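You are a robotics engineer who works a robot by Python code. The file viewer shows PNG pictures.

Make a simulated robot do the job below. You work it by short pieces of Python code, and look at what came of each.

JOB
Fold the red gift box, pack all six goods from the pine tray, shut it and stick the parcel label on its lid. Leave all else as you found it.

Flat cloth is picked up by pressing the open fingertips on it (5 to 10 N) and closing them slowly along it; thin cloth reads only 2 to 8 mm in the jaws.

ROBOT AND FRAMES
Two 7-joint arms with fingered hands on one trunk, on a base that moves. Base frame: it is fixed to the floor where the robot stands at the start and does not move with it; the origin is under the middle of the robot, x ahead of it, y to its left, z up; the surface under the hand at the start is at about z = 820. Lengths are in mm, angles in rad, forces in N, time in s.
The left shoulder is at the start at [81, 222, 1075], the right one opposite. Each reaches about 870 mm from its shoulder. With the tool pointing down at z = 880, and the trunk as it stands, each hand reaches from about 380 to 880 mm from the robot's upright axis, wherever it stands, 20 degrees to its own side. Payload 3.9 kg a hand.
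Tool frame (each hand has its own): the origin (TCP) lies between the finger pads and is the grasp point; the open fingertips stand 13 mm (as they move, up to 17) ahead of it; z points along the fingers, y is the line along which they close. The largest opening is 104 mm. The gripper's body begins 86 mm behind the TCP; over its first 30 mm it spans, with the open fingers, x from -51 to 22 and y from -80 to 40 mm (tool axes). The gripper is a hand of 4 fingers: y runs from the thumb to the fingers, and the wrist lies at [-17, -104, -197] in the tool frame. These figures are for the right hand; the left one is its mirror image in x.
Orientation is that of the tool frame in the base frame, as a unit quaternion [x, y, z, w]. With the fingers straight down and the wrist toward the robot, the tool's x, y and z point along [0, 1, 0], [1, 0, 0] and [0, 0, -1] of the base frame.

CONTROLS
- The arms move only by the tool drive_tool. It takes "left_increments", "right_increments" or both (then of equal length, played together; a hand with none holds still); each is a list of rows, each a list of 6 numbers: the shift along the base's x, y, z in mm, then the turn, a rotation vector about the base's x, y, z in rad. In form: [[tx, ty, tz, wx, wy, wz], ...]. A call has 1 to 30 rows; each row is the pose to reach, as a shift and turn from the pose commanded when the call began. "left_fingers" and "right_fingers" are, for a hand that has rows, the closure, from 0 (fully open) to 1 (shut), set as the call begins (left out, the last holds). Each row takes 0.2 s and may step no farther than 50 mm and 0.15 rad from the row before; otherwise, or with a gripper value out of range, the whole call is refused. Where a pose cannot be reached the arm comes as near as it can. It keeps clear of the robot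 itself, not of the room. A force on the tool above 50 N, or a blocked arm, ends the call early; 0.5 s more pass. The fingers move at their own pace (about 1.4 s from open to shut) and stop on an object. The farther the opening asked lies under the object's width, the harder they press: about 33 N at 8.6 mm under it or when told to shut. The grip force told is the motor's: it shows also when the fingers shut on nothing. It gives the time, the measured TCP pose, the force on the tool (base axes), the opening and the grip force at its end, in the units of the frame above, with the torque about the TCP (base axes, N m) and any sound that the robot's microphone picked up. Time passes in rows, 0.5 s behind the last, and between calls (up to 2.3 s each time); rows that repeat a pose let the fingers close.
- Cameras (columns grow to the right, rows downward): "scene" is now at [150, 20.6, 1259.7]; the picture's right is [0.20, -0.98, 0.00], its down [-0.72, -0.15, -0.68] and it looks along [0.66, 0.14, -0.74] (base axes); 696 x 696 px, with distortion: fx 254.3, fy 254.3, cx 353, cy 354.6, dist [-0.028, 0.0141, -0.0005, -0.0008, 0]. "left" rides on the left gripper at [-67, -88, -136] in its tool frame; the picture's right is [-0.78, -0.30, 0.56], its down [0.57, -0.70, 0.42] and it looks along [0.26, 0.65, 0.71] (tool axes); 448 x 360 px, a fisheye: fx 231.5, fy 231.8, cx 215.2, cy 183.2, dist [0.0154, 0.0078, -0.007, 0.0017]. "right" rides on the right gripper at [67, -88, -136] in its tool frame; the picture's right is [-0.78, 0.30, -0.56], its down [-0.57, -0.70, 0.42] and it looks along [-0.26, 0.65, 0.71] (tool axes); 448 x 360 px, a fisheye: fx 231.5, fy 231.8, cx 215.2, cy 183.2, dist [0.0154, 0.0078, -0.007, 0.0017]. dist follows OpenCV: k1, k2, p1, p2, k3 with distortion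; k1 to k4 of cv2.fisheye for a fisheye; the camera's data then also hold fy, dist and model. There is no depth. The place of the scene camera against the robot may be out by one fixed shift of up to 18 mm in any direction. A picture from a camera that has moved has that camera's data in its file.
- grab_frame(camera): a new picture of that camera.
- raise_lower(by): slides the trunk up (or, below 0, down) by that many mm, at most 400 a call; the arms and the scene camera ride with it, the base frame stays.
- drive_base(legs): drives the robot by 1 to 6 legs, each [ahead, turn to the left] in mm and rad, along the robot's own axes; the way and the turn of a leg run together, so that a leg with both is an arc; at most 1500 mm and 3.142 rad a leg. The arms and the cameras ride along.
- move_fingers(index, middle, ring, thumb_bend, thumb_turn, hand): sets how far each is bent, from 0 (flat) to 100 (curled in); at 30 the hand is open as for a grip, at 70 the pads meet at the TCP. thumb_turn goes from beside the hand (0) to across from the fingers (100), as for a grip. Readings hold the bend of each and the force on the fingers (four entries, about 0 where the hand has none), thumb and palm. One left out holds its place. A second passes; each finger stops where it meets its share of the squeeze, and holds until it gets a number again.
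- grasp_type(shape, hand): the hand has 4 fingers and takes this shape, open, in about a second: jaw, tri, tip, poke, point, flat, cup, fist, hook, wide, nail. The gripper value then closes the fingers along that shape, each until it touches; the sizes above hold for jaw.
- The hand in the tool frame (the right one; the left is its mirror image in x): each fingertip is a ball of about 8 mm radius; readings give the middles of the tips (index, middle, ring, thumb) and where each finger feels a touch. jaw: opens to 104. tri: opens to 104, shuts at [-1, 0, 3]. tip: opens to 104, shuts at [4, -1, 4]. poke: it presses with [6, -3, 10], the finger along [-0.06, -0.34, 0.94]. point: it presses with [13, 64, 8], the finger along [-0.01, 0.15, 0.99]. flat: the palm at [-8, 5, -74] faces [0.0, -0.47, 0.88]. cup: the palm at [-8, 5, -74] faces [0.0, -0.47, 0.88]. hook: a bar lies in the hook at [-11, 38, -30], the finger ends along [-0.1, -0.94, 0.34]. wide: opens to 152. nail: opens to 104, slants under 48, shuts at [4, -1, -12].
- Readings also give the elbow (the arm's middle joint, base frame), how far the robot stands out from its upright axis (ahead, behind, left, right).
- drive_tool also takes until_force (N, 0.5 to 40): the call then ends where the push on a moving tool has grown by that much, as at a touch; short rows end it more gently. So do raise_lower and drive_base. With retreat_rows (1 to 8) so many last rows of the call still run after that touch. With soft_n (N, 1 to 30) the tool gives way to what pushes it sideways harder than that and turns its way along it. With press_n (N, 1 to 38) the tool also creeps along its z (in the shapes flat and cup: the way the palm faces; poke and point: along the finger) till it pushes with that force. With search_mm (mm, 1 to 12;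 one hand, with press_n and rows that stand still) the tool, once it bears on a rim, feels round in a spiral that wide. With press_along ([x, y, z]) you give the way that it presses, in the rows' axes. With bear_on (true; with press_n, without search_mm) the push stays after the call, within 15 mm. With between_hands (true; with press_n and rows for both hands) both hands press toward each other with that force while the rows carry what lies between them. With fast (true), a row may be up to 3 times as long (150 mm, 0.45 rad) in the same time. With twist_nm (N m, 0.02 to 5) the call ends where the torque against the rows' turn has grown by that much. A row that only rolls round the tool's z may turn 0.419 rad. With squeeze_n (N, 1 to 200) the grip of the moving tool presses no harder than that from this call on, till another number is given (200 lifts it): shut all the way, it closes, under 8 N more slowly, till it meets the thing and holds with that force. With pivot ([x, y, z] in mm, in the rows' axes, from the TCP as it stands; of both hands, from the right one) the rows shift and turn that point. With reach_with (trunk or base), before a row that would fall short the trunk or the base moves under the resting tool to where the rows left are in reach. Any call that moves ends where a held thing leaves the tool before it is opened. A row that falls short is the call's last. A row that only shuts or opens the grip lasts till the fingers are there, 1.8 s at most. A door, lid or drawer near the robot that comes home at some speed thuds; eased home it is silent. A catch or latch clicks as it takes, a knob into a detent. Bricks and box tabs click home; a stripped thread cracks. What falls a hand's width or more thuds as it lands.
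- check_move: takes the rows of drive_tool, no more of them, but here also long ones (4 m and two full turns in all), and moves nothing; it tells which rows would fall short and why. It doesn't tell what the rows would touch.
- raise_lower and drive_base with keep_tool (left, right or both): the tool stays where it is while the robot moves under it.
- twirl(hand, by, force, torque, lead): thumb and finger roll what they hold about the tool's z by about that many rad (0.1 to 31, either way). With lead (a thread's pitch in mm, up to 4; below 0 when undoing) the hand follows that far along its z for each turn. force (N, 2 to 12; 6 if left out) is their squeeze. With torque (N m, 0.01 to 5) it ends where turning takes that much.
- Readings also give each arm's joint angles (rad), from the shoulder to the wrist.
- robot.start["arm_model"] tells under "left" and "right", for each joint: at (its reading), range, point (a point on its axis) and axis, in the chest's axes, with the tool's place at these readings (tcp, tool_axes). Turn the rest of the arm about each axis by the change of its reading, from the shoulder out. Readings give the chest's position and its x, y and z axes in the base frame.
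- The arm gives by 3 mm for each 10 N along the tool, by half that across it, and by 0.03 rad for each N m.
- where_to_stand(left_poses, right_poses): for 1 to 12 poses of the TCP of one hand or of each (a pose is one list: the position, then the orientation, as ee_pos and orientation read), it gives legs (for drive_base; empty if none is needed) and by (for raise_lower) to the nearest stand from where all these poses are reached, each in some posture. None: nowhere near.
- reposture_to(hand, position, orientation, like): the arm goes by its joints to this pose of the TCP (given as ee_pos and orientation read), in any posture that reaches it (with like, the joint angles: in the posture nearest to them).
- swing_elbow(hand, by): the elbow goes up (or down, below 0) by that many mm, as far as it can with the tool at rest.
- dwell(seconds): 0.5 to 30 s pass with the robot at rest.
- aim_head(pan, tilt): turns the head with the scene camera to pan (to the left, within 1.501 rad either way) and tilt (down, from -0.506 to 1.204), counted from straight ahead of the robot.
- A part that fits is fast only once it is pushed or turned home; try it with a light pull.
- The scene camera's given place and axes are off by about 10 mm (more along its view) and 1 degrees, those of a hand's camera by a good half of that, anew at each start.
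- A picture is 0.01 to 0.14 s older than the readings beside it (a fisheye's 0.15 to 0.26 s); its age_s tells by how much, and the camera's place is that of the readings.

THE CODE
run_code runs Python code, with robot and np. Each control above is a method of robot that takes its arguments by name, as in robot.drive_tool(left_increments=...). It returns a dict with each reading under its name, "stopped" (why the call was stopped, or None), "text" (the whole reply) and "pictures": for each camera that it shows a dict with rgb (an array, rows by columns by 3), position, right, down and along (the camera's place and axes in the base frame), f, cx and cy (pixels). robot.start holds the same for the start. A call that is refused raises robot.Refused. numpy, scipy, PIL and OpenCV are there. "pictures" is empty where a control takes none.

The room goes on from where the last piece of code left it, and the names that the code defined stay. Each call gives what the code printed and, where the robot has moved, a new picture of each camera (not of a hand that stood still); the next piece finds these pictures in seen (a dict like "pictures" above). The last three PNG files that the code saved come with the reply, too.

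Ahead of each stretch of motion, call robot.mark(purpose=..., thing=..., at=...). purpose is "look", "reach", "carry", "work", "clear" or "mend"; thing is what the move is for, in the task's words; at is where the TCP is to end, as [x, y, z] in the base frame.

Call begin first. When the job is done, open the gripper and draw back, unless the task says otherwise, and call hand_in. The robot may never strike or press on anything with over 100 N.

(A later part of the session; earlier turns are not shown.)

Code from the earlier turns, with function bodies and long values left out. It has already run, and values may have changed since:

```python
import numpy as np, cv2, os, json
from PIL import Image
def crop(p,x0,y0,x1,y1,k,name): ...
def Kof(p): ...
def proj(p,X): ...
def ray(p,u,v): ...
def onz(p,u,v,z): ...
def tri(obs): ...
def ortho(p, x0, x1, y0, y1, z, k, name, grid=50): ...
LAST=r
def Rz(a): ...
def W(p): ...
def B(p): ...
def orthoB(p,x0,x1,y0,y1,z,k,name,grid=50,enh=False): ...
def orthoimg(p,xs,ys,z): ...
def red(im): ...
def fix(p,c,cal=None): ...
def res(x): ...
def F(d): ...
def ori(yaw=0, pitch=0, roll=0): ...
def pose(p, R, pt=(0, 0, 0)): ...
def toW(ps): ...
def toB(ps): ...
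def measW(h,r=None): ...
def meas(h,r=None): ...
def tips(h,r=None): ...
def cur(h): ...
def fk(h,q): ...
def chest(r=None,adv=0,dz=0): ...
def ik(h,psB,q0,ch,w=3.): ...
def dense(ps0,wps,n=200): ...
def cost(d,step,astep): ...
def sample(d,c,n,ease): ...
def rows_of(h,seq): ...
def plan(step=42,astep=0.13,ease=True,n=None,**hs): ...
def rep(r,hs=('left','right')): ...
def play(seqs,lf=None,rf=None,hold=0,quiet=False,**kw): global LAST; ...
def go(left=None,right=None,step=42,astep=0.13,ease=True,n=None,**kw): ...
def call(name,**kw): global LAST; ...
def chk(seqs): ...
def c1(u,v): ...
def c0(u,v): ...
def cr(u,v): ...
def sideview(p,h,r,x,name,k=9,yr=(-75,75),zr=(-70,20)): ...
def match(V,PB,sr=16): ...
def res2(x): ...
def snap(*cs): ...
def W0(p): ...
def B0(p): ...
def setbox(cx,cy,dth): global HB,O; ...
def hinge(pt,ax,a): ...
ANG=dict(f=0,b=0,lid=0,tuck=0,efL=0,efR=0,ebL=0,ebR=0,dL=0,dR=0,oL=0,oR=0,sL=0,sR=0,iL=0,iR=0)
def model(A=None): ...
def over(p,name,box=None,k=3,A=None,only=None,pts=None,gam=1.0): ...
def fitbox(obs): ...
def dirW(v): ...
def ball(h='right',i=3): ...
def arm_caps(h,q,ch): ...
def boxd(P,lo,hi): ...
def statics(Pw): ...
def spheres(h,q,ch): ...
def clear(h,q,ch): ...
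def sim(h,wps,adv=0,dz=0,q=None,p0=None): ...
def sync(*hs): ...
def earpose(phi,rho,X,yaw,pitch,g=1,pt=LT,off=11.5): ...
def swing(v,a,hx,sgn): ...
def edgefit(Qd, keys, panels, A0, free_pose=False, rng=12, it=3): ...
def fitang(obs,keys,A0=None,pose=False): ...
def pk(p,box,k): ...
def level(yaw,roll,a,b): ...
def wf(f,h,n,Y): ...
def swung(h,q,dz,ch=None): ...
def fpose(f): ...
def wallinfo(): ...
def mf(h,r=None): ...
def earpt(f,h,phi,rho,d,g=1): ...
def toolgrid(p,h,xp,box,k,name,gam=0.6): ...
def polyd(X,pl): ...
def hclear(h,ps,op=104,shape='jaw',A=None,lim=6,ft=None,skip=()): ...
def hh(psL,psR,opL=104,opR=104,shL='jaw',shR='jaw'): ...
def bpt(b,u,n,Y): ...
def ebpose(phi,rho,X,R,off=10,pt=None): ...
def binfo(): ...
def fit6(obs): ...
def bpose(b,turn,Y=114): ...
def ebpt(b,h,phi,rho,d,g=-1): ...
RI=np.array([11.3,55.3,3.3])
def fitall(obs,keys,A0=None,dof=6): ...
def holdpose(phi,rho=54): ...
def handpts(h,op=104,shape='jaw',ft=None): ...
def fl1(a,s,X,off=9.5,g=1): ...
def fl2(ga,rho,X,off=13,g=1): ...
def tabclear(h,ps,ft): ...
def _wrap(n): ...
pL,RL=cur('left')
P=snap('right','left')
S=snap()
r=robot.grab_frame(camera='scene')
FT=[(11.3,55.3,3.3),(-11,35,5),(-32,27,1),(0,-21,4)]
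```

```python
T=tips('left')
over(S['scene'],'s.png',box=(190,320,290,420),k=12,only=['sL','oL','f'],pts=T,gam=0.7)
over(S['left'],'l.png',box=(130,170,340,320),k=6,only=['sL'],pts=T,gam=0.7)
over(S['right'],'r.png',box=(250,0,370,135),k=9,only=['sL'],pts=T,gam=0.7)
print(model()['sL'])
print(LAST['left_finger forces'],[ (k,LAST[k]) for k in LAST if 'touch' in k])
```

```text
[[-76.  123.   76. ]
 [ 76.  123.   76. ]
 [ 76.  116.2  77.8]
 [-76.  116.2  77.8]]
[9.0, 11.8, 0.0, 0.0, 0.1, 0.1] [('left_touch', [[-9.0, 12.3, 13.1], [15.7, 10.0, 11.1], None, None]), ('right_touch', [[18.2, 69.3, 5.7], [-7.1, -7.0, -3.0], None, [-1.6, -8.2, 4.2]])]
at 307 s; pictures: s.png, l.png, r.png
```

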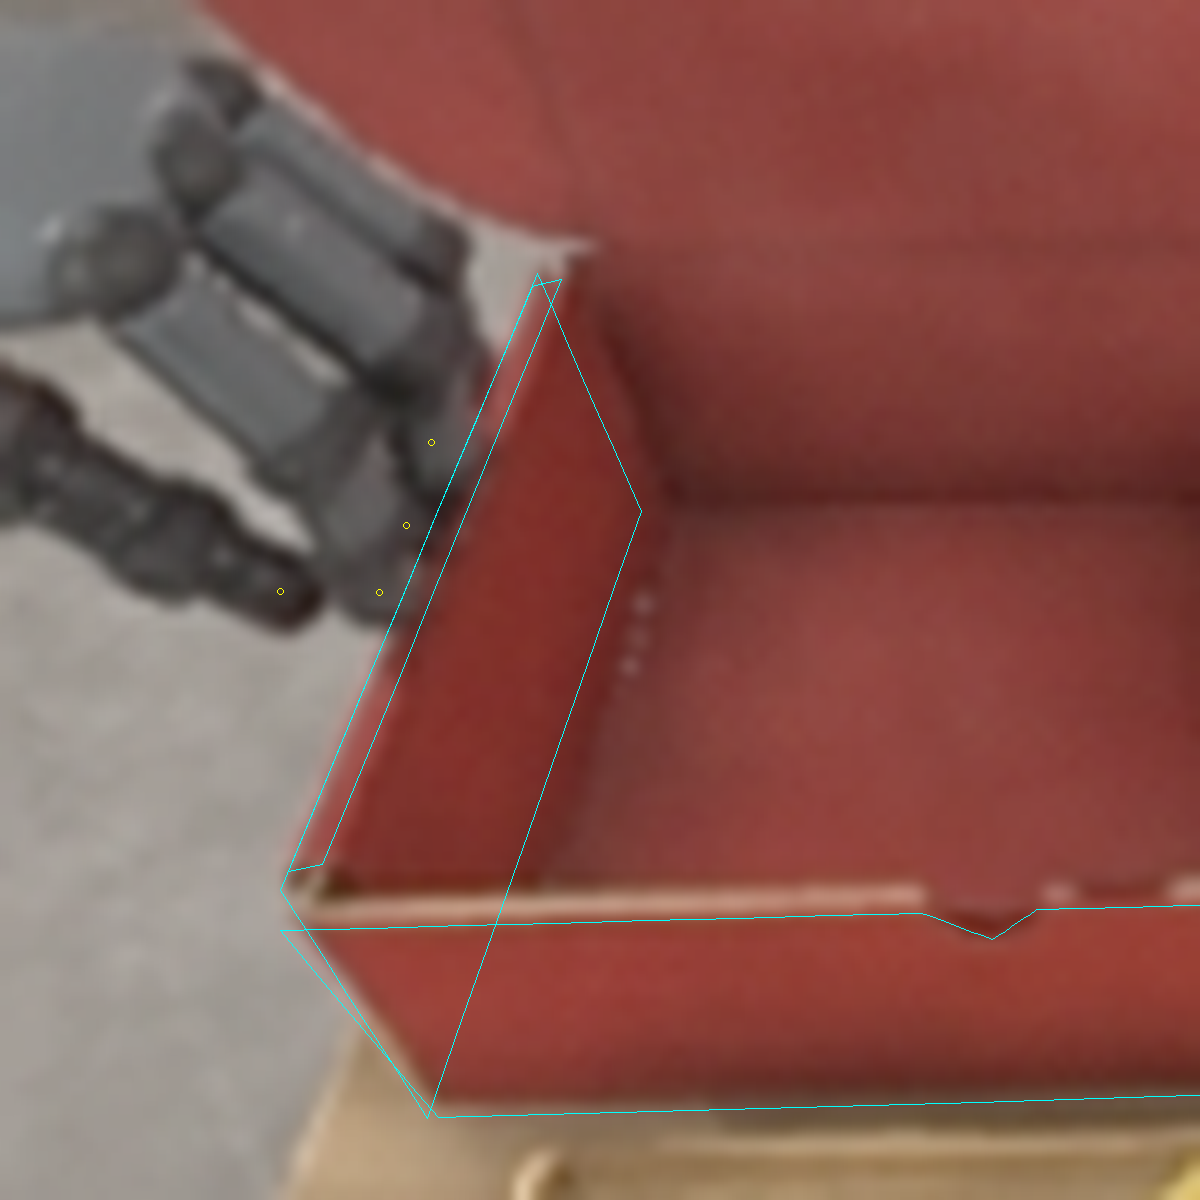

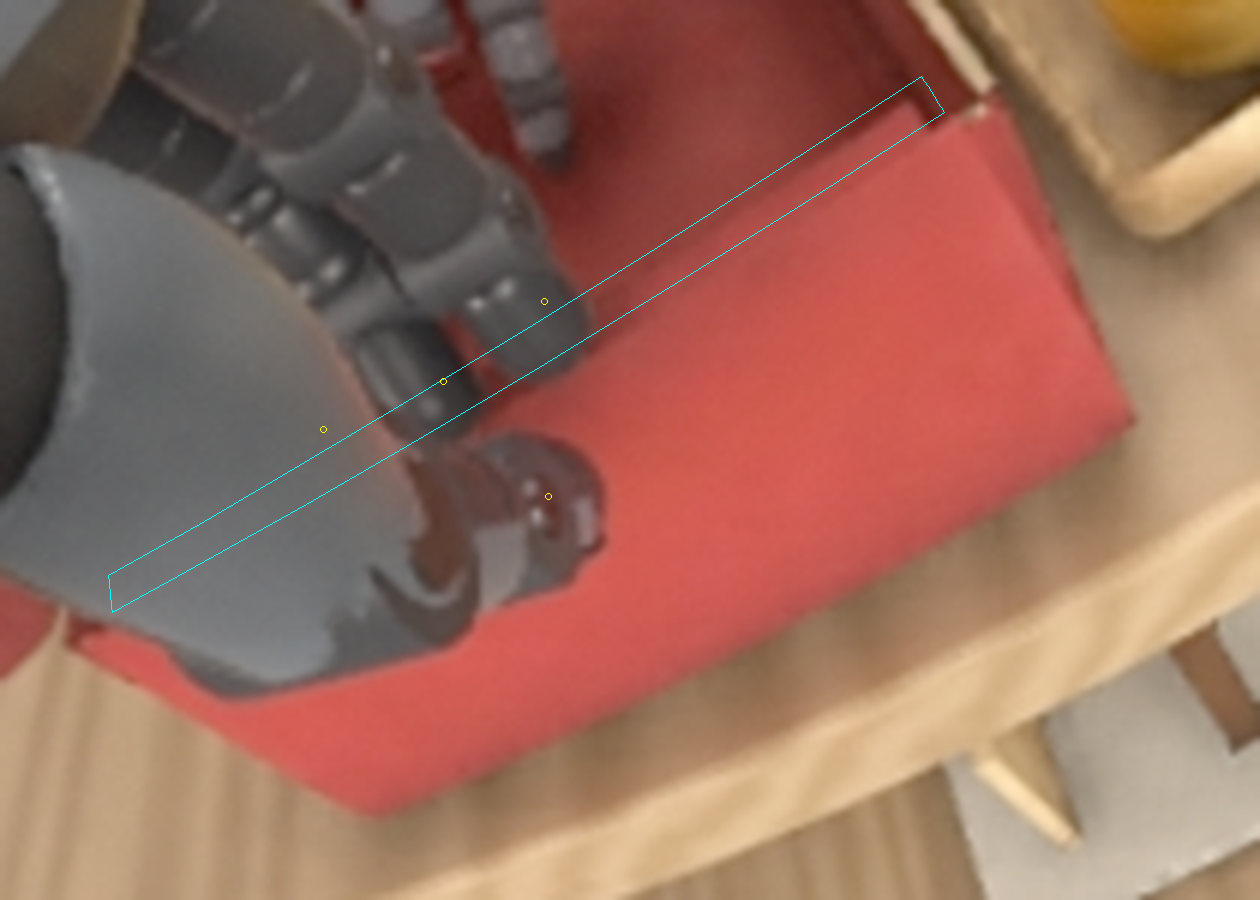

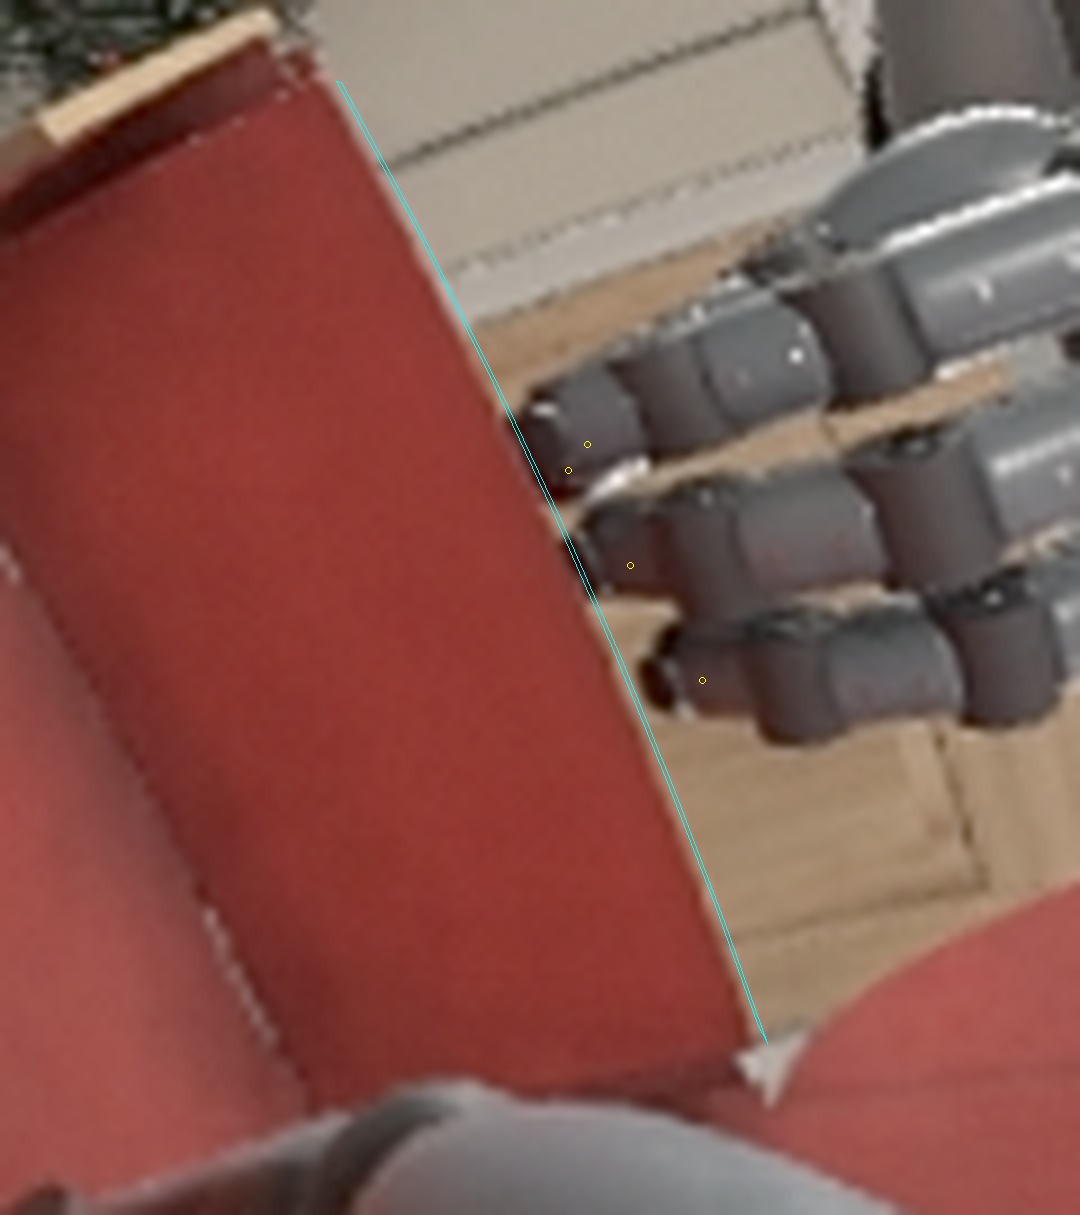

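```python
ANG.update(f=85.5,sL=90,iL=90)
def eR(phi,h=52,rho=52,d=None):
    t=max(phi,0)/168; R=ori(50+22*t,-12,-18+10*t**2)
    if d is None: d=9.5+6*np.sin(np.radians(min(max(phi+25,0),190)*180/190))
    return pose(earpt(ANG['f'],h,phi,rho,d,-1),R,RI)
st=eR(-14)
up=[(np.array([12,-108,80.]),ori(90,-10,-20)),(np.array([-25,-135,108.]),ori(78,-11,-20)),(st[0]+[14,6,40],st[1])]
sw=[st]+[eR(p) for p in (0,20,40,60,80,100,120,140,155,168)]
q=sim('right',up+sw[::2])
for w in up: print(hclear('right',w,A={'ebR':91},ft=FT,lim=10))
d=dense(up[0],up[1:]+[st]); 
for w in sample(d,cost(d,15,0.2),14,False): print(w[0].round(),hclear('right',w,A={'ebR':91},ft=FT,lim=10))
for p in (0,20,40,60,80,100,120,140,155,168): print(p,hclear('right',eR(p),A={'ebR':91,'efR':p},ft=FT,lim=6))
```

```text
right [  12. -108.   80.] err 0.0/0.0 q [1.15, 0.64, -1.19, 1.76, 1.12, -1.02, -0.35] elb0 [-274.1 -296.4  281.6] {}
right [ -25. -135.  108.] err 0.0/0.0 q [1.12, 0.75, -1.16, 1.98, 0.98, -1.16, -0.01] elb0 [-284.7 -326.5  286.1] {}
right [-122.4 -207.8  109.5] err 0.0/0.0 q [0.95, 0.95, -1.13, 2.39, 0.75, -1.47, 0.6] elb0 [-326.  -386.3  274.1] {}
right [-136.4 -213.8   69.5] err 0.0/0.0 q [0.87, 0.96, -1.21, 2.4, 0.61, -1.41, 0.62] elb0 [-340.7 -394.9  257. ] {}
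right [-106.5 -220.7   71.7] err 0.0/0.0 q [0.89, 0.98, -1.18, 2.33, 0.68, -1.34, 0.51] elb0 [-338.3 -396.5  265.5] {}
right [ -69.7 -209.1   74.1] err 0.0/0.0 q [0.95, 0.93, -1.16, 2.19, 0.8, -1.26, 0.36] elb0 [-323.8 -381.7  270.1] {}
right [ -48.2 -177.4   75.1] err 0.0/0.0 q [1.01, 0.83, -1.15, 2.06, 0.9, -1.22, 0.24] elb0 [-304.5 -353.6  269.7] {}
right [ -53.7 -141.5   73.8] err 0.0/0.0 q [1.05, 0.74, -1.16, 1.99, 0.99, -1.21, 0.17] elb0 [-292.1 -329.1  267.1] {}
right [ -71.8 -125.7   71.6] err 0.0/0.0 q [1.05, 0.71, -1.15, 2.0, 1.05, -1.21, 0.12] elb0 [-290.1 -322.8  264.7] {}
{'thT-ebR': 8}
{}
{}
[   1. -116.   88.] {}
[  -9. -124.   96.] {}
[ -20. -132.  105.] {}
[ -32. -140.  108.] {}
[ -44. -149.  108.] {}
[ -57. -159.  109.] {}
[ -70. -168.  109.] {}
[ -82. -178.  109.] {}
[ -94. -187.  109.] {}
[-107. -196.  109.] {}
[-120. -206.  109.] {}
[-126. -209.   98.] {'idxT-efR': 6}
[-131. -212.   84.] {'idx2-efR': 8, 'idx3-efR': 7, 'idxT-efR': 7}
[-136. -214.   70.] {'mid2-efR': 7, 'mid3-efR': 7}
0 {'idx2-efR': 0, 'idx3-efR': 0, 'idxT-efR': 3, 'mid2-efR': 2, 'mid3-efR': 2, 'midT-efR': 2}
20 {'idx2-efR': 0, 'idx3-efR': 0, 'idxT-efR': 5}
40 {'idx2-efR': -1, 'idx3-efR': -1, 'idxT-efR': 6}
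60 {'idx1-efR': 6, 'idx2-efR': -1, 'idx3-efR': -1}
80 {'idx1-efR': 5, 'idx2-efR': -2, 'idx3-efR': -2}
100 {'idx1-efR': 5, 'idx2-efR': -2, 'idx3-efR': -2, 'idxT-efR': 6}
120 {'idx1-efR': 6, 'idx2-efR': -2, 'idx3-efR': -2, 'idxT-efR': 4}
140 {'idx2-efR': -2, 'idx3-efR': -2, 'idxT-efR': 2}
155 {'idx2-efR': -2, 'idx3-efR': -2, 'idxT-efR': 1}
168 {'idx2-efR': -1, 'idx3-efR': -1, 'idxT-efR': 0}
at 307 s; pictures: none, as the robot has not moved
```

```python
robot.mark(purpose='reach',thing='right front ear of the red gift box',at=[float(v) for v in W(st[0])])
r=call('move_fingers',middle=46,ring=52,thumb_bend=61,hand='right'); rep(r)
print(r['right_finger bends'] if 'right_finger bends' in r else [k for k in r if k.startswith('right')])
```

```text
left_mean force [-0.42, 4.47, 20.8]
   left_touch [[-7.8, 14.5, 11.9], [15.9, 11.1, 10.5], None, None]
   right_mean force [1.78, -3.8, 15.03]
   right_touch [[18.4, 69.2, 6.1], None, None, None]
t=308.6 left: tcp [-10.  135.8  82.4] dev [-0.   0.8 -1.2] F [-0.1  7.5 19.1] w 13.0 ff [17.2, 3.9, 0.1, 0.0, 0.0, 0.1] elb [-325.1  313.6  272.8]
t=308.6 right: tcp [  22.7 -103.    23.4] dev [ 0.7 -1.5 -1.9] F [ 2.7 -3.8 16.3] w 73.3 ff [15.9, 0.0, 0.0, 0.1, 0.1, 0.0] elb [-234.8 -463.9  257.6]
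['right_ee_pos', 'right_orientation', 'right_ft_force', 'right_mean force', 'right_torque', 'right_gripper_width', 'right_gripper_force', 'right_shape', 'right_bend', 'right_finger forces', 'right_fingertips', 'right_touch', 'right_joint angles', 'right_elbow']
at 309 s; pictures: scene, right
```

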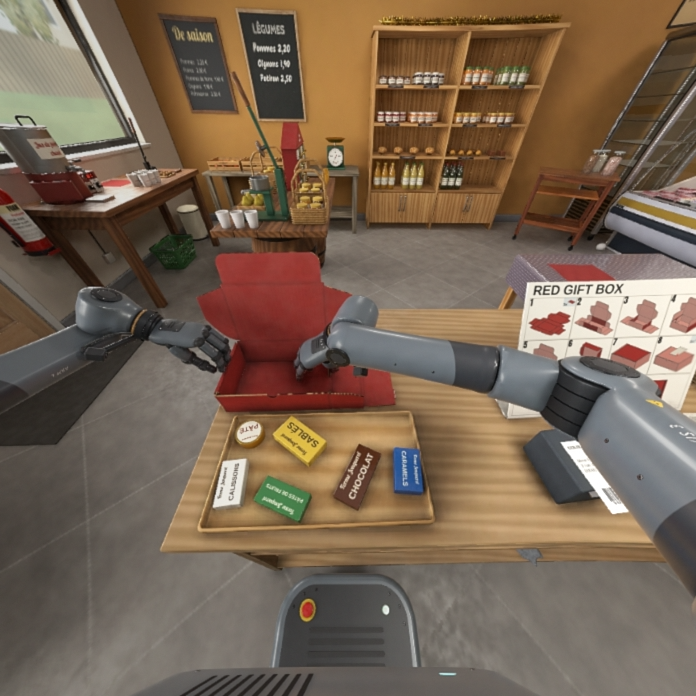

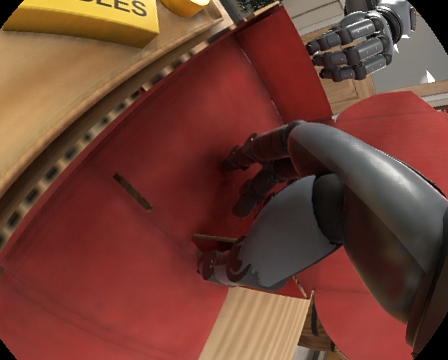

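```python
robot.mark(purpose='work',thing='red gift box (hold it down by its left wall)',at=[float(v) for v in W([-10,131,83])])
p,R=cur('left'); R2=ori(-92,20,-3)
r=go(left=[(p+[0,0,9],R),(p+[0,-3.5,13],R2)],n=2); sync('left')
T=tips('left'); print(T,LAST['left_bend'])
if np.abs(mf('left')).max()<3:
    p,R=cur('left'); dy=118.6-T[:2,1].mean(); dz=83.3-T[:2,2].min(); print(dy,dz)
    r=play({'left':[(p+[0,dy,min(dz,0)],R)]*6},press_n=20,press_along=[0,0,-1])
    print(tips('left'),mf('left'),mf('right'))
```

```text
left_touch [None, [16.4, 6.1, 11.4], None, None]
   right_touch [[17.6, 69.2, 5.2], None, None, None]
   left joints allow a turn about the tool's z of [4.538, -1.396]
t=309.6 left: tcp [-10.  132.2  85.1] dev [  0.    0.7 -11.5] F [0.3 5.  2.1] w 8.7 ff [0.0, 4.6, 0.0, 0.0, 0.1, 0.0] elb [-316.5  310.8  277.8]
[[-17.9 121.7  85.1]
 [  0.7 124.6  83.1]
 [ 19.5 119.4  87.3]
 [ -9.  144.1  78.2]] [69.0, 70.0, 67.0, 67.0, 100.0]
at 310 s; pictures: scene, left
```

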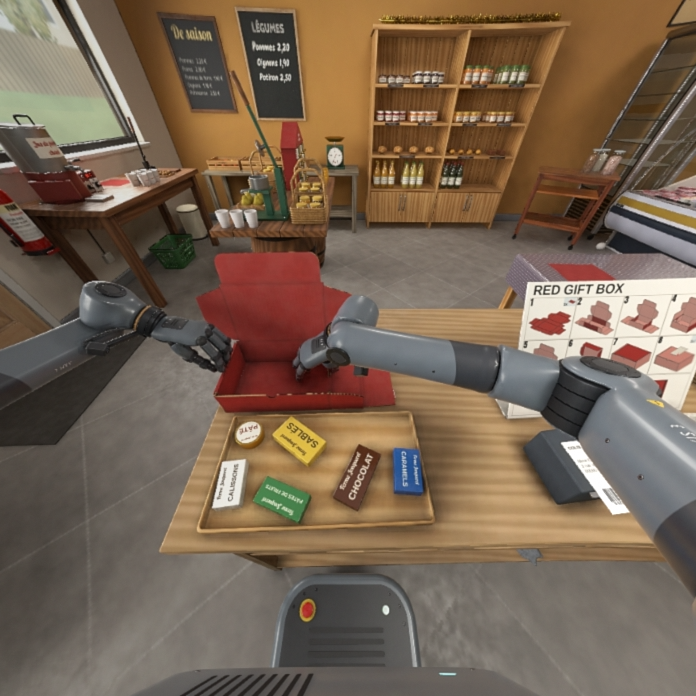

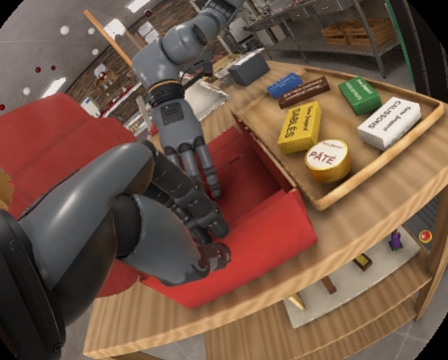

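```python
p,R=cur('left')
r=go(left=[(p+[0,0,6],R)],n=1); sync('left')
T=tips('left'); print(T,LAST['left_bend'],mf('left'))
if max(LAST['left_finger forces'][:3])<1.5:
    p,R=cur('left'); dy=118.5-T[:2,1].mean(); dz=83.6-T[:2,2].min(); print(dy,dz)
    r=play({'left':[(p+[0,dy,dz*0.3],R)]+[(p+[0,dy,dz],R)]*5},press_n=20,press_along=[0,0,-1])
    print(tips('left'),LAST['left_bend'],mf('left'),mf('right'))
```

```text
right_touch [[18.0, 70.1, 6.6], None, None, None]
   left joints allow a turn about the tool's z of [4.538, -1.396]
t=310.3 left: tcp [-11.1 130.7  90.6] dev [-1.1 -1.6 -0.5] F [-0.1 -0.7 -0.1] w 11.3 ff [0.0, 0.0, 0.0, 0.1, 0.0, 0.1] elb [-319.1  313.2  279.4]
[[-19.6 118.6  91.1]
 [ -0.3 114.2  91.6]
 [ 18.4 117.8  92.7]
 [-10.2 142.5  83.7]] [67.0, 64.0, 67.0, 67.0, 100.0] [-0.1 -0.7 -0.1]
2.1009312487701663 -7.540104760191156
   left_mean force [-3.13, -0.62, 21.67]
   left_touch [None, [16.0, 9.8, 11.1], None, None]
   right_mean force [2.04, -3.72, 13.5]
   right_touch [[17.8, 69.7, 5.5], None, None, None]
   left joints allow a turn about the tool's z of [4.538, -1.396]
t=312.0 left: tcp [ -9.2 130.9  85.1] dev [0. 0. 0.] F [-2.2  0.6 16.7] w 11.4 ff [0.3, 17.1, 0.0, 0.0, 0.0, 0.0] elb [-318.9  312.8  274.4]
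[[-17.7 118.8  85.7]
 [  1.  117.4  86.2]
 [ 20.2 118.   88. ]
 [ -8.1 142.6  78. ]] [67.0, 67.0, 67.0, 67.0, 100.0] [-2.9 -1.4 21.7] [ 3.  -3.  13.5]
at 312 s; pictures: scene, left
```

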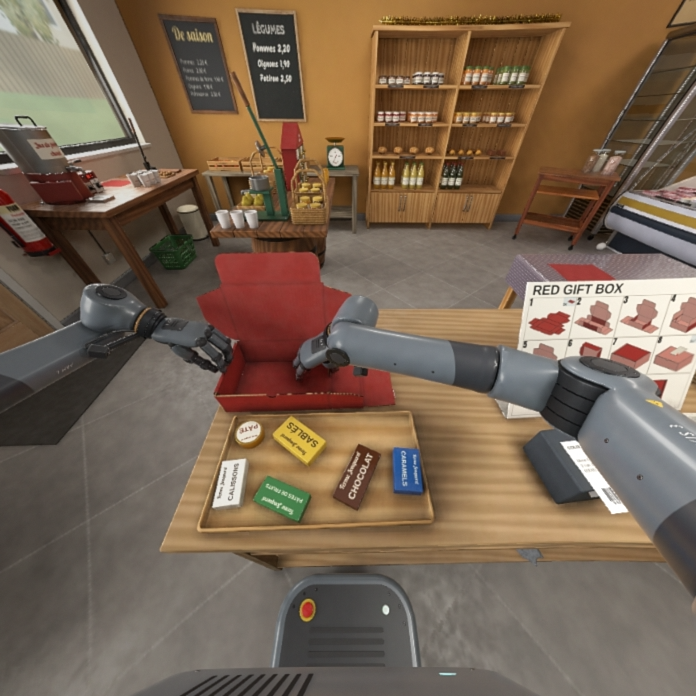

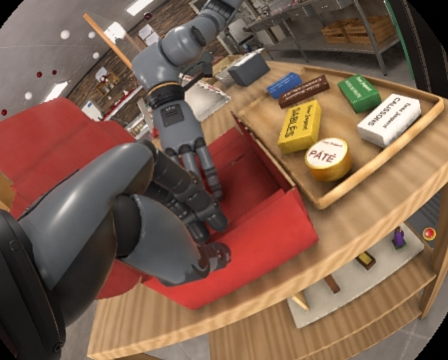

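```python
p,R=meas('left'); 
for i in (0,1):
    t=LAST['left_touch'][i]
    if t: print(i,R@(np.array(LAST['left_fingertips'][i])-t))
robot.mark(purpose='reach',thing='right front ear of the red gift box',at=[float(v) for v in W(st[0])])
off=np.array([0,0,13.]); p,R=cur('right')
r=go(right=[(p+[0,0,26],R)]+[(w[0]+off,w[1]) for w in up]); sync('right')
print(tips('right'),LAST['right_fingertips'],LAST['right_bend'],mf('left'),tips('left'))
```

```text
1 [-5.1  0.1  8.7]
   left_touch [None, [16.1, 7.9, 11.9], None, None]
   right joints allow a turn about the tool's z of [0.873, -3.84]
t=315.2 right: tcp [-123.1 -211.7  111.7] dev [ -0.6  -3.9 -10.8] F [-0.1  0.6 -0.4] w 69.8 ff [0.0, 0.0, 0.1, 0.0, 0.0, 0.0] elb [-287.3 -557.9  282. ]
[[ -89.2 -158.9   92.9]
 [ -88.1 -192.6  102.2]
 [ -77.8 -209.6  115. ]
 [-136.7 -227.5  113.1]] [[13.1, 64.2, 0.6], [-11.1, 39.2, 4.6], [-32.9, 31.4, 0.0], [-0.1, -20.6, 3.4]] [28.0, 46.0, 52.0, 50.0, 100.0] [-4.8 -0.1 21.1] [[-17.  118.1  87.1]
 [  1.8 118.1  85.7]
 [ 20.9 117.2  89.4]
 [ -7.4 141.9  79.4]]
at 315 s; pictures: scene, right
```

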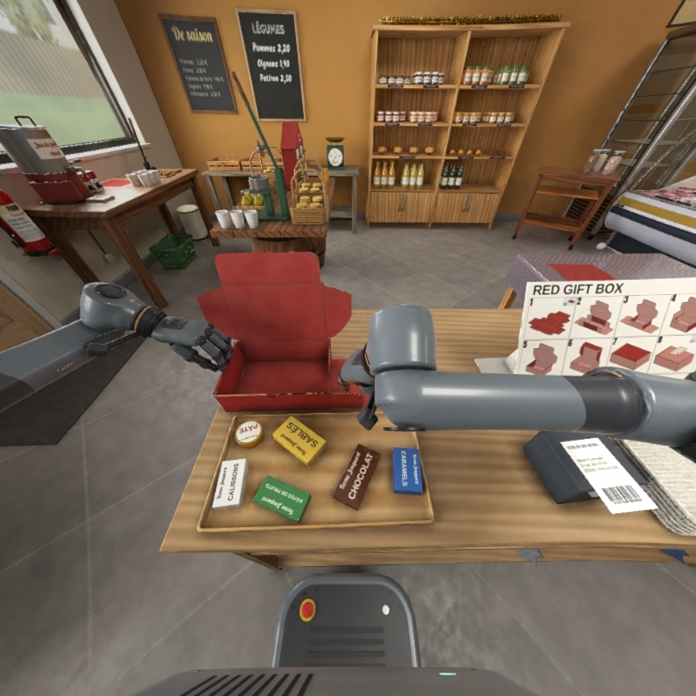

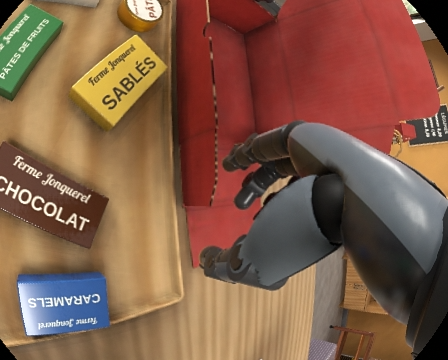

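```python
S={c:fix(seen[c],c) for c in seen}
ANG.update(ebR=91)
over(S['right'],'r.png',box=(120,0,400,300),k=4,gam=0.8)
RI2=np.array(LAST['right_fingertips'][0]); FT=[tuple(v) for v in LAST['right_fingertips']]
def eR(phi,h=52,rho=52,d=None):
    t=max(phi,0)/168; R=ori(50+22*t,-12,-18+10*t**2)
    if d is None: d=9.5+4*np.sin(np.radians(min(max(phi+25,0),190)*180/190))
    return pose(earpt(ANG['f'],h,phi,rho,d,-1),R,RI2)
st=eR(-14)
d=dense(cur('right'),[(st[0]+[0,0,24],st[1]),st]); 
for w in sample(d,cost(d,15,0.2),6,False): print(w[0].round(),hclear('right',w,ft=FT,lim=12))
for p in (0,20,40,60,80,100,120,140,155,168): print(p,hclear('right',eR(p),A={'efR':p},ft=FT,lim=6))
```

```text
[-129. -215.  106.] {'idxT-efR': 10}
[-134. -218.  100.] {'idxT-efR': 9}
[-139. -221.   95.] {'idxT-efR': 11}
[-141. -222.   86.] {'idxT-efR': 11}
[-141. -222.   78.] {'idx2-efR': 12, 'idx3-efR': 12}
[-141. -222.   69.] {'idx2-efR': 12, 'idx3-efR': 12, 'mid2-efR': 10, 'mid3-efR': 10}
0 {'idx2-efR': 0, 'idx3-efR': 0, 'idxT-efR': 1, 'mid2-efR': 5, 'mid3-efR': 4, 'midT-efR': 5}
20 {'idx2-efR': 0, 'idx3-efR': 0, 'idxT-efR': 3}
40 {'idx2-efR': -1, 'idx3-efR': -1, 'idxT-efR': 4}
60 {'idx2-efR': -1, 'idx3-efR': -1, 'idxT-efR': 5}
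80 {'idx2-efR': -2, 'idx3-efR': -2, 'idxT-efR': 5}
100 {'idx2-efR': -2, 'idx3-efR': -2, 'idxT-efR': 5}
120 {'idx2-efR': -2, 'idx3-efR': -2, 'idxT-efR': 4}
140 {'idx2-efR': -1, 'idx3-efR': -1, 'idxT-efR': 3}
155 {'idx2-efR': -1, 'idx3-efR': -1, 'idxT-efR': 1}
168 {'idx2-efR': 0, 'idx3-efR': 0, 'idxT-efR': 1}
at 315 s; pictures: r.png
```

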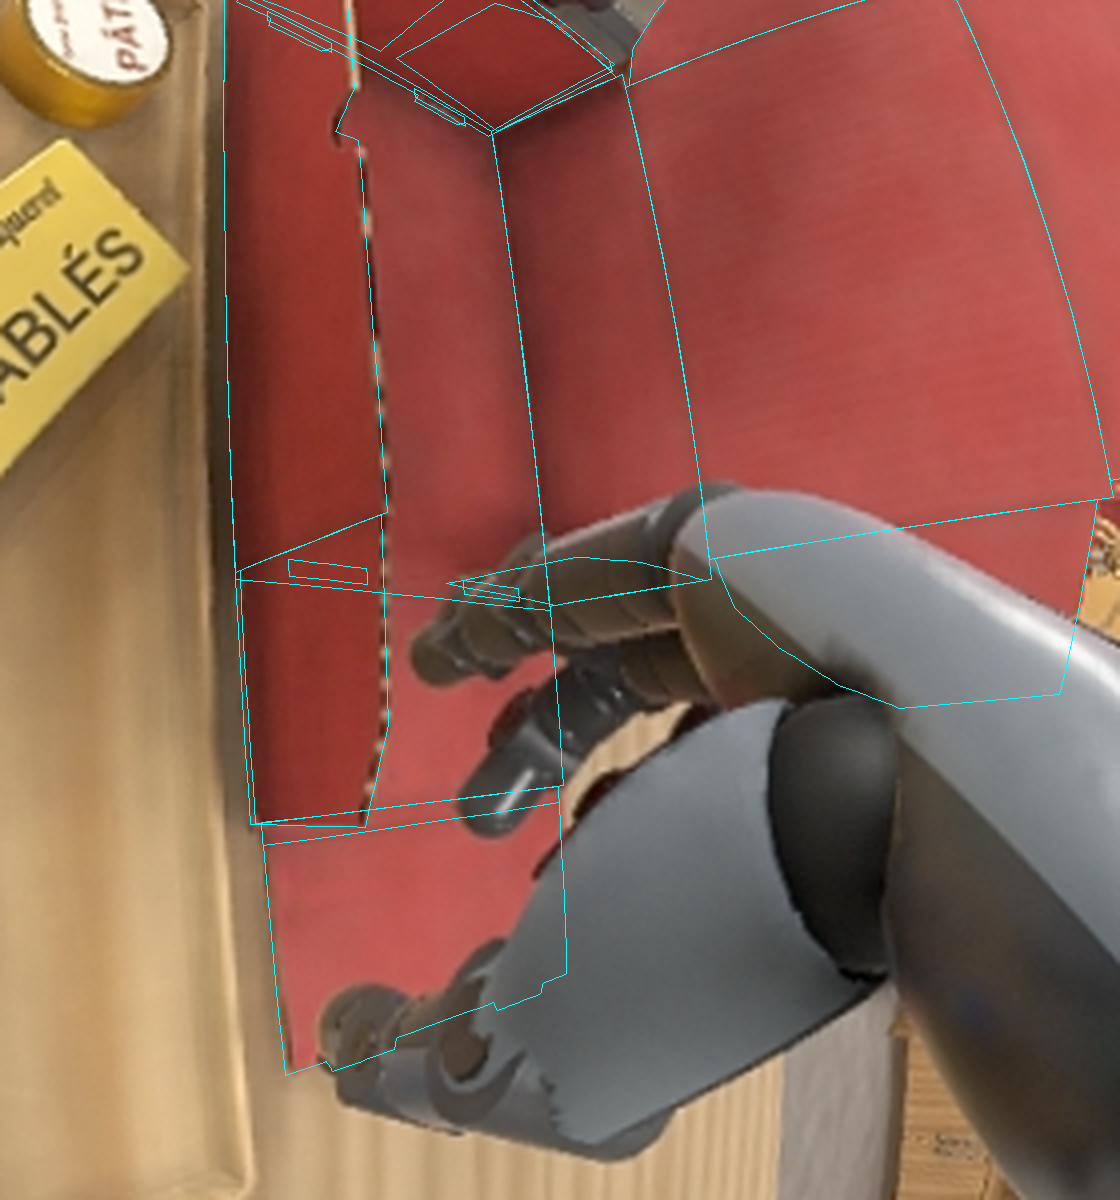

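```python
RM10=np.array([-10.6,91,-8.])
sw=[(st[0]+[0,0,24],st[1]),st]+[eR(p) for p in (0,20,40,60,80,100,120,140,155,168)]
qs=sim('right',sw[1::5]+[sw[-1]])
for yaw,pit in [(70,15),(60,15),(50,15),(55,8)]:
    print('----',yaw,pit)
    pre=pose([-12,-296,52],ori(yaw,pit,0),RM10)
    wps=[(sw[-1][0]+[0,0,45],sw[-1][1]),(pre[0]+[0,30,50],pre[1]),pre,pose([0,-245,56],ori(yaw+3,pit,0),RM10),pose(fl1(50,132,0,12,-1),ori(72,26,0),RM10),pose(fl1(90,130,0,9.5,-1),ori(80,38,0),RM10),pose(fl2(185,56,0,11,-1),ori(86,35,0),RM10)]
    sim('right',wps,q=qs,p0=sw[-1])
```

```text
right [-140.5 -222.2   69.4] err 0.0/0.0 q [0.87, 1.01, -1.22, 2.43, 0.62, -1.39, 0.63] elb0 [-344.1 -404.1  264.4] {}
right [ -58.6 -202.2   74.6] err 0.0/0.0 q [0.99, 0.91, -1.17, 2.14, 0.86, -1.22, 0.3] elb0 [-315.8 -376.   275.6] {}
right [ -72.9 -135.1   71. ] err 0.0/0.0 q [1.06, 0.75, -1.16, 2.02, 1.07, -1.19, 0.13] elb0 [-291.3 -332.2  269.4] {}
right [ -72.9 -135.1   71. ] err 0.0/0.0 q [1.06, 0.75, -1.16, 2.02, 1.07, -1.19, 0.13] elb0 [-291.3 -332.2  269.4] {}
---- 70 15
right [ -72.9 -135.1  116. ] err 0.0/0.0 q [1.12, 0.77, -1.09, 2.05, 1.16, -1.26, 0.13] elb0 [-285.3 -332.5  289.2] {}
right [ -51.3 -343.    70.7] err 0.0/0.0 q [0.49, 1.27, -0.59, 1.96, 1.93, -0.85, -0.82] elb0 [-431.5 -469.6  278.5] {'board': (27, 'wrist')}
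right [ -51.3 -373.    20.7] err 0.0/0.0 q [0.42, 1.22, -0.59, 1.85, 1.96, -0.86, -0.99] elb0 [-438.7 -466.7  259.4] {'board': (1, 'wrist')}
right [ -35.2 -324.    24.7] err 0.0/0.0 q [0.53, 1.12, -0.67, 1.83, 1.87, -0.87, -0.91] elb0 [-409.1 -446.5  245.8] {'board': (-5, 'wrist')}
right [ -34.3 -288.2   48.3] err 0.0/0.0 q [0.45, 1.07, -0.58, 1.85, 1.98, -0.8, -0.99] elb0 [-419.3 -442.9  226.6] {'board': (12, 'wrist')}
right [ -22.  -196.4   69.7] err 0.0/0.0 q [0.53, 0.82, -0.57, 1.72, 2.07, -0.87, -1.15] elb0 [-385.5 -390.3  185.8] {'board': (37, 'wrist'), 'printer': (52, 'upper')}
right [ -15.5 -131.8   23.3] err 0.0/0.0 q [0.65, 0.62, -0.71, 1.52, 1.99, -0.91, -1.21] elb0 [-350.5 -334.8  173.1] {'printer': (38, 'upper'), 'goods': (30, 'cam'), 'table': (58, 'hand')}
---- 60 15
right [ -72.9 -135.1  116. ] err 0.0/0.0 q [1.12, 0.77, -1.09, 2.05, 1.16, -1.26, 0.13] elb0 [-285.3 -332.5  289.2] {}
right [ -64.1 -335.    70.7] err 0.1/0.1 q [0.46, 1.4, -0.67, 2.14, 1.75, -0.6, -0.52] elb0 [-449.7 -482.8  305.4] {}
right [ -64.1 -365.    20.7] err 0.0/0.0 q [0.38, 1.35, -0.67, 2.02, 1.83, -0.6, -0.73] elb0 [-457.3 -481.4  285.1] {'board': (34, 'wrist')}
right [ -48.4 -316.7   24.7] err 0.0/0.0 q [0.5, 1.23, -0.76, 2.0, 1.7, -0.63, -0.62] elb0 [-427.7 -463.8  265.3] {'board': (30, 'wrist')}
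right [ -34.3 -288.2   48.3] err 0.0/0.0 q [0.46, 1.08, -0.59, 1.85, 1.99, -0.79, -1.0] elb0 [-418.5 -443.6  228.8] {'board': (12, 'wrist')}
right [ -22.  -196.4   69.7] err 0.0/0.0 q [0.54, 0.82, -0.58, 1.72, 2.08, -0.87, -1.16] elb0 [-384.8 -391.2  187.5] {'board': (37, 'wrist'), 'printer': (53, 'upper')}
right [ -15.5 -131.8   23.3] err 0.0/0.0 q [0.66, 0.63, -0.72, 1.52, 2.0, -0.9, -1.22] elb0 [-349.7 -335.6  174.5] {'printer': (39, 'upper'), 'goods': (30, 'cam'), 'table': (58, 'hand')}
---- 50 15
right [ -72.9 -135.1  116. ] err 0.0/0.0 q [1.12, 0.77, -1.09, 2.05, 1.16, -1.26, 0.13] elb0 [-285.3 -332.5  289.2] {}
right [ -75.3 -324.9   70.7] err 0.0/0.0 q [0.47, 1.49, -0.82, 2.28, 1.27, -0.41, 0.02] elb0 [-460.5 -488.9  324.9] {}
right [ -75.3 -354.9   20.7] err 0.0/0.0 q [0.43, 1.47, -0.88, 2.18, 1.39, -0.33, -0.19] elb0 [-464.2 -489.   315.1] {}
right [ -60.1 -307.2   24.7] err 0.0/0.0 q [0.5, 1.32, -0.9, 2.15, 1.26, -0.43, -0.1] elb0 [-438.3 -473.7  282.7] {}
right [ -34.3 -288.2   48.3] err 0.1/0.1 q [0.45, 1.06, -0.57, 1.86, 1.97, -0.81, -0.99] elb0 [-420.1 -442.1  224.3] {'board': (12, 'wrist')}
right [ -22.  -196.4   69.7] err 0.0/0.0 q [0.53, 0.81, -0.57, 1.72, 2.06, -0.88, -1.15] elb0 [-386.3 -389.4  184. ] {'board': (37, 'wrist'), 'printer': (50, 'upper')}
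right [ -15.5 -131.8   23.3] err 0.0/0.0 q [0.65, 0.62, -0.7, 1.52, 1.98, -0.91, -1.21] elb0 [-351.4 -334.   171.7] {'printer': (37, 'upper'), 'goods': (30, 'cam'), 'table': (58, 'hand')}
---- 55 8
right [ -72.9 -135.1  116. ] err 0.0/0.0 q [1.12, 0.77, -1.09, 2.05, 1.16, -1.26, 0.13] elb0 [-285.3 -332.5  289.2] {}
right [ -71.7 -332.8   81.4] err 0.0/0.0 q [0.57, 1.45, -0.78, 2.23, 1.5, -0.64, -0.17] elb0 [-443.1 -482.9  325.5] {}
right [ -71.7 -362.8   31.4] err 0.0/0.0 q [0.49, 1.43, -0.81, 2.14, 1.55, -0.57, -0.34] elb0 [-450.6 -484.2  312.7] {'board': (58, 'wrist')}
right [ -56.2 -314.9   35.4] err 0.0/0.0 q [0.59, 1.29, -0.87, 2.1, 1.44, -0.65, -0.25] elb0 [-420.6 -466.6  286.5] {'board': (59, 'wrist')}
right [ -34.3 -288.2   48.3] err 0.1/0.1 q [0.45, 1.07, -0.57, 1.86, 1.98, -0.8, -0.99] elb0 [-419.6 -442.5  225.5] {'board': (12, 'wrist')}
right [ -22.  -196.4   69.7] err 0.0/0.0 q [0.53, 0.81, -0.57, 1.72, 2.07, -0.87, -1.15] elb0 [-385.9 -389.9  184.9] {'board': (37, 'wrist'), 'printer': (51, 'upper')}
right [ -15.5 -131.8   23.3] err 0.0/0.0 q [0.65, 0.62, -0.7, 1.52, 1.99, -0.91, -1.21] elb0 [-350.9 -334.4  172.5] {'printer': (38, 'upper'), 'goods': (30, 'cam'), 'table': (58, 'hand')}
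at 315 s; pictures: none, as the robot has not moved
```

```python
robot.mark(purpose='work',thing='right front ear of the red gift box (fold it in)',at=[float(v) for v in W(sw[-1][0])])
r=go(right=sw,step=20,hold=7)
print(mf('right'),mf('left'),tips('left'))
S={c:fix(robot.grab_frame(camera=c)['pictures'][c],c) for c in ('left','scene')}
over(S['left'],'l.png',box=(130,50,340,260),k=5,A={'efR':168},only=['efR','f','ebR','sL','base'],gam=0.8)
```

```text
left_mean force [-2.35, 0.96, 20.79]
   left_touch [None, [16.0, 9.3, 10.7], None, None]
   right_mean force [0.38, -0.3, 0.04]
   right_touch [[19.5, 55.5, -12.4], None, None, None]
   right joints allow a turn about the tool's z of [1.571, -3.142]
t=319.8 right: tcp [ -70.8 -134.3   71.9] dev [2.1 0.9 0.9] F [ 0.3 -0.6  0.3] w 68.5 ff [0.6, 0.1, 0.0, 0.0, 0.1, 0.1] elb [-252.1 -506.   273.5]
[ 0.4 -0.2  0. ] [-2.5  0.3 20.8] [[-17.8 120.8  84.2]
 [  1.9 119.4  85.1]
 [ 20.2 119.9  86.4]
 [ -8.1 144.6  76.5]]
at 320 s; pictures: scene, right, l.png
```

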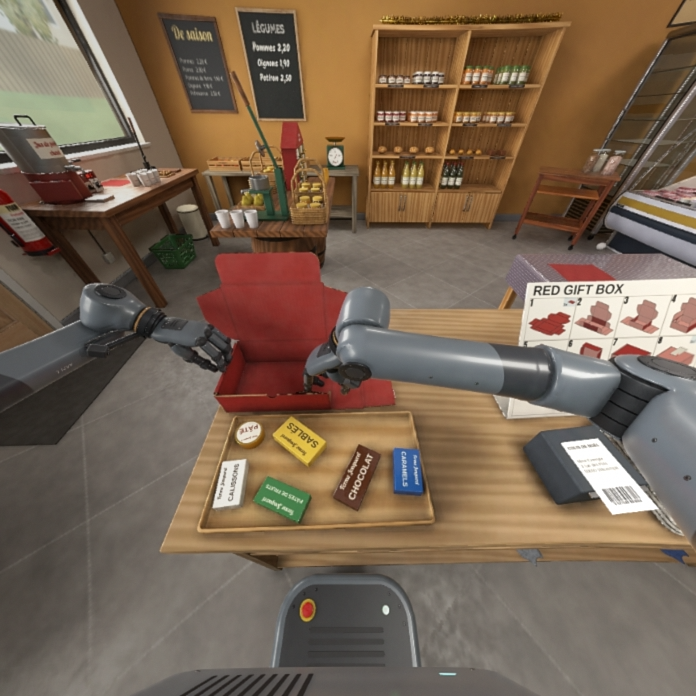

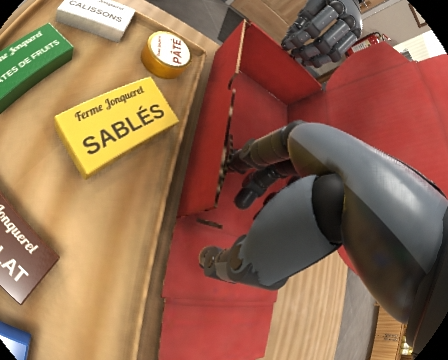

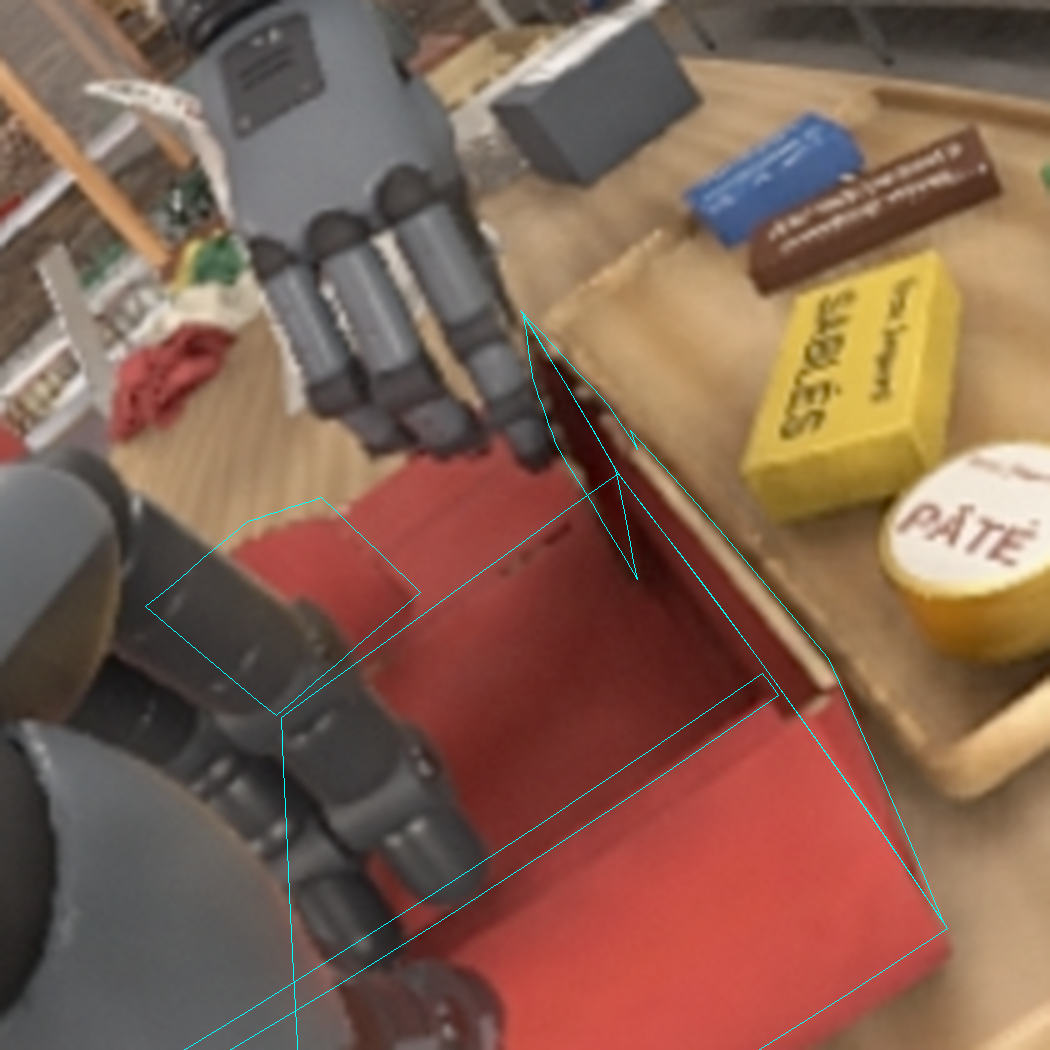

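```python
pre=pose([-14,-300,56],ori(55,12,0),RM10)
robot.mark(purpose='reach',thing='right side flap of the red gift box',at=[float(v) for v in W(pre[0])])
p,R=cur('right')
wps=[(p+[6,-3,25],R),(p+[10,-25,48],ori(70,-8,-8)),(pre[0]+[0,70,70],ori(58,6,-2)),pre]
r=go(right=wps)
r=call('move_fingers',index=10,middle=10,ring=10,thumb_bend=70,hand='right'); rep(r)
print(LAST['right_fingertips'],LAST['right_bend'],tips('right'),tips('left'),mf('left'))
S=snap()
over(S['scene'],'s.png',box=(190,280,450,430),k=5,A={'efR':90},gam=0.8)
over(S['right'],'r.png',k=3,A={'efR':90},gam=0.8)
```

```text
left_touch [None, [15.0, 12.8, 12.8], None, None]
   right joints allow a turn about the tool's z of [0.0, -3.142]
t=322.9 right: tcp [ -70.5 -359.9   28.6] dev [ 2.3  5.5 -0.7] F [-0.4  0.6 -0.1] w 68.5 ff [0.0, 0.0, 0.0, 0.0, 0.0, 0.0] elb [-428.1 -641.8  311.2]
   left_mean force [-1.49, 2.12, 20.43]
   left_touch [None, [16.3, 10.6, 12.1], None, None]
   right_mean force [-0.05, 0.06, 0.18]
t=324.3 left: tcp [ -9.3 132.   85.9] dev [-0.1  1.1  0.8] F [-2.9  0.  20.1] w 11.4 ff [0.0, 20.0, 0.0, 0.0, 0.0, 0.1] elb [-322.2  314.8  274. ]
t=324.3 right: tcp [ -70.3 -361.5   28.7] dev [ 2.4  3.9 -0.6] F [ 1.4 -0.5 -0.3] w 66.8 ff [0.0, 0.0, 0.1, 0.0, 0.0, 0.0] elb [-428.1 -641.8  311.2]
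[[13.5, 72.5, -2.7], [-10.8, 83.2, -4.9], [-36.7, 76.8, -9.5], [0.3, -9.1, 3.3]] [20.0, 16.0, 17.0, 69.0, 100.0] [[ -41.5 -295.9   46.2]
 [ -15.8 -301.5   50.7]
 [   1.4 -322.2   54. ]
 [ -75.2 -368.2   23.6]] [[-17.8 119.9  86.5]
 [  0.3 117.7  85.7]
 [ 20.1 119.2  88.7]
 [ -8.2 143.7  78.8]] [-2.   1.6 20.4]
at 324 s; pictures: scene, right, s.png, r.png
```

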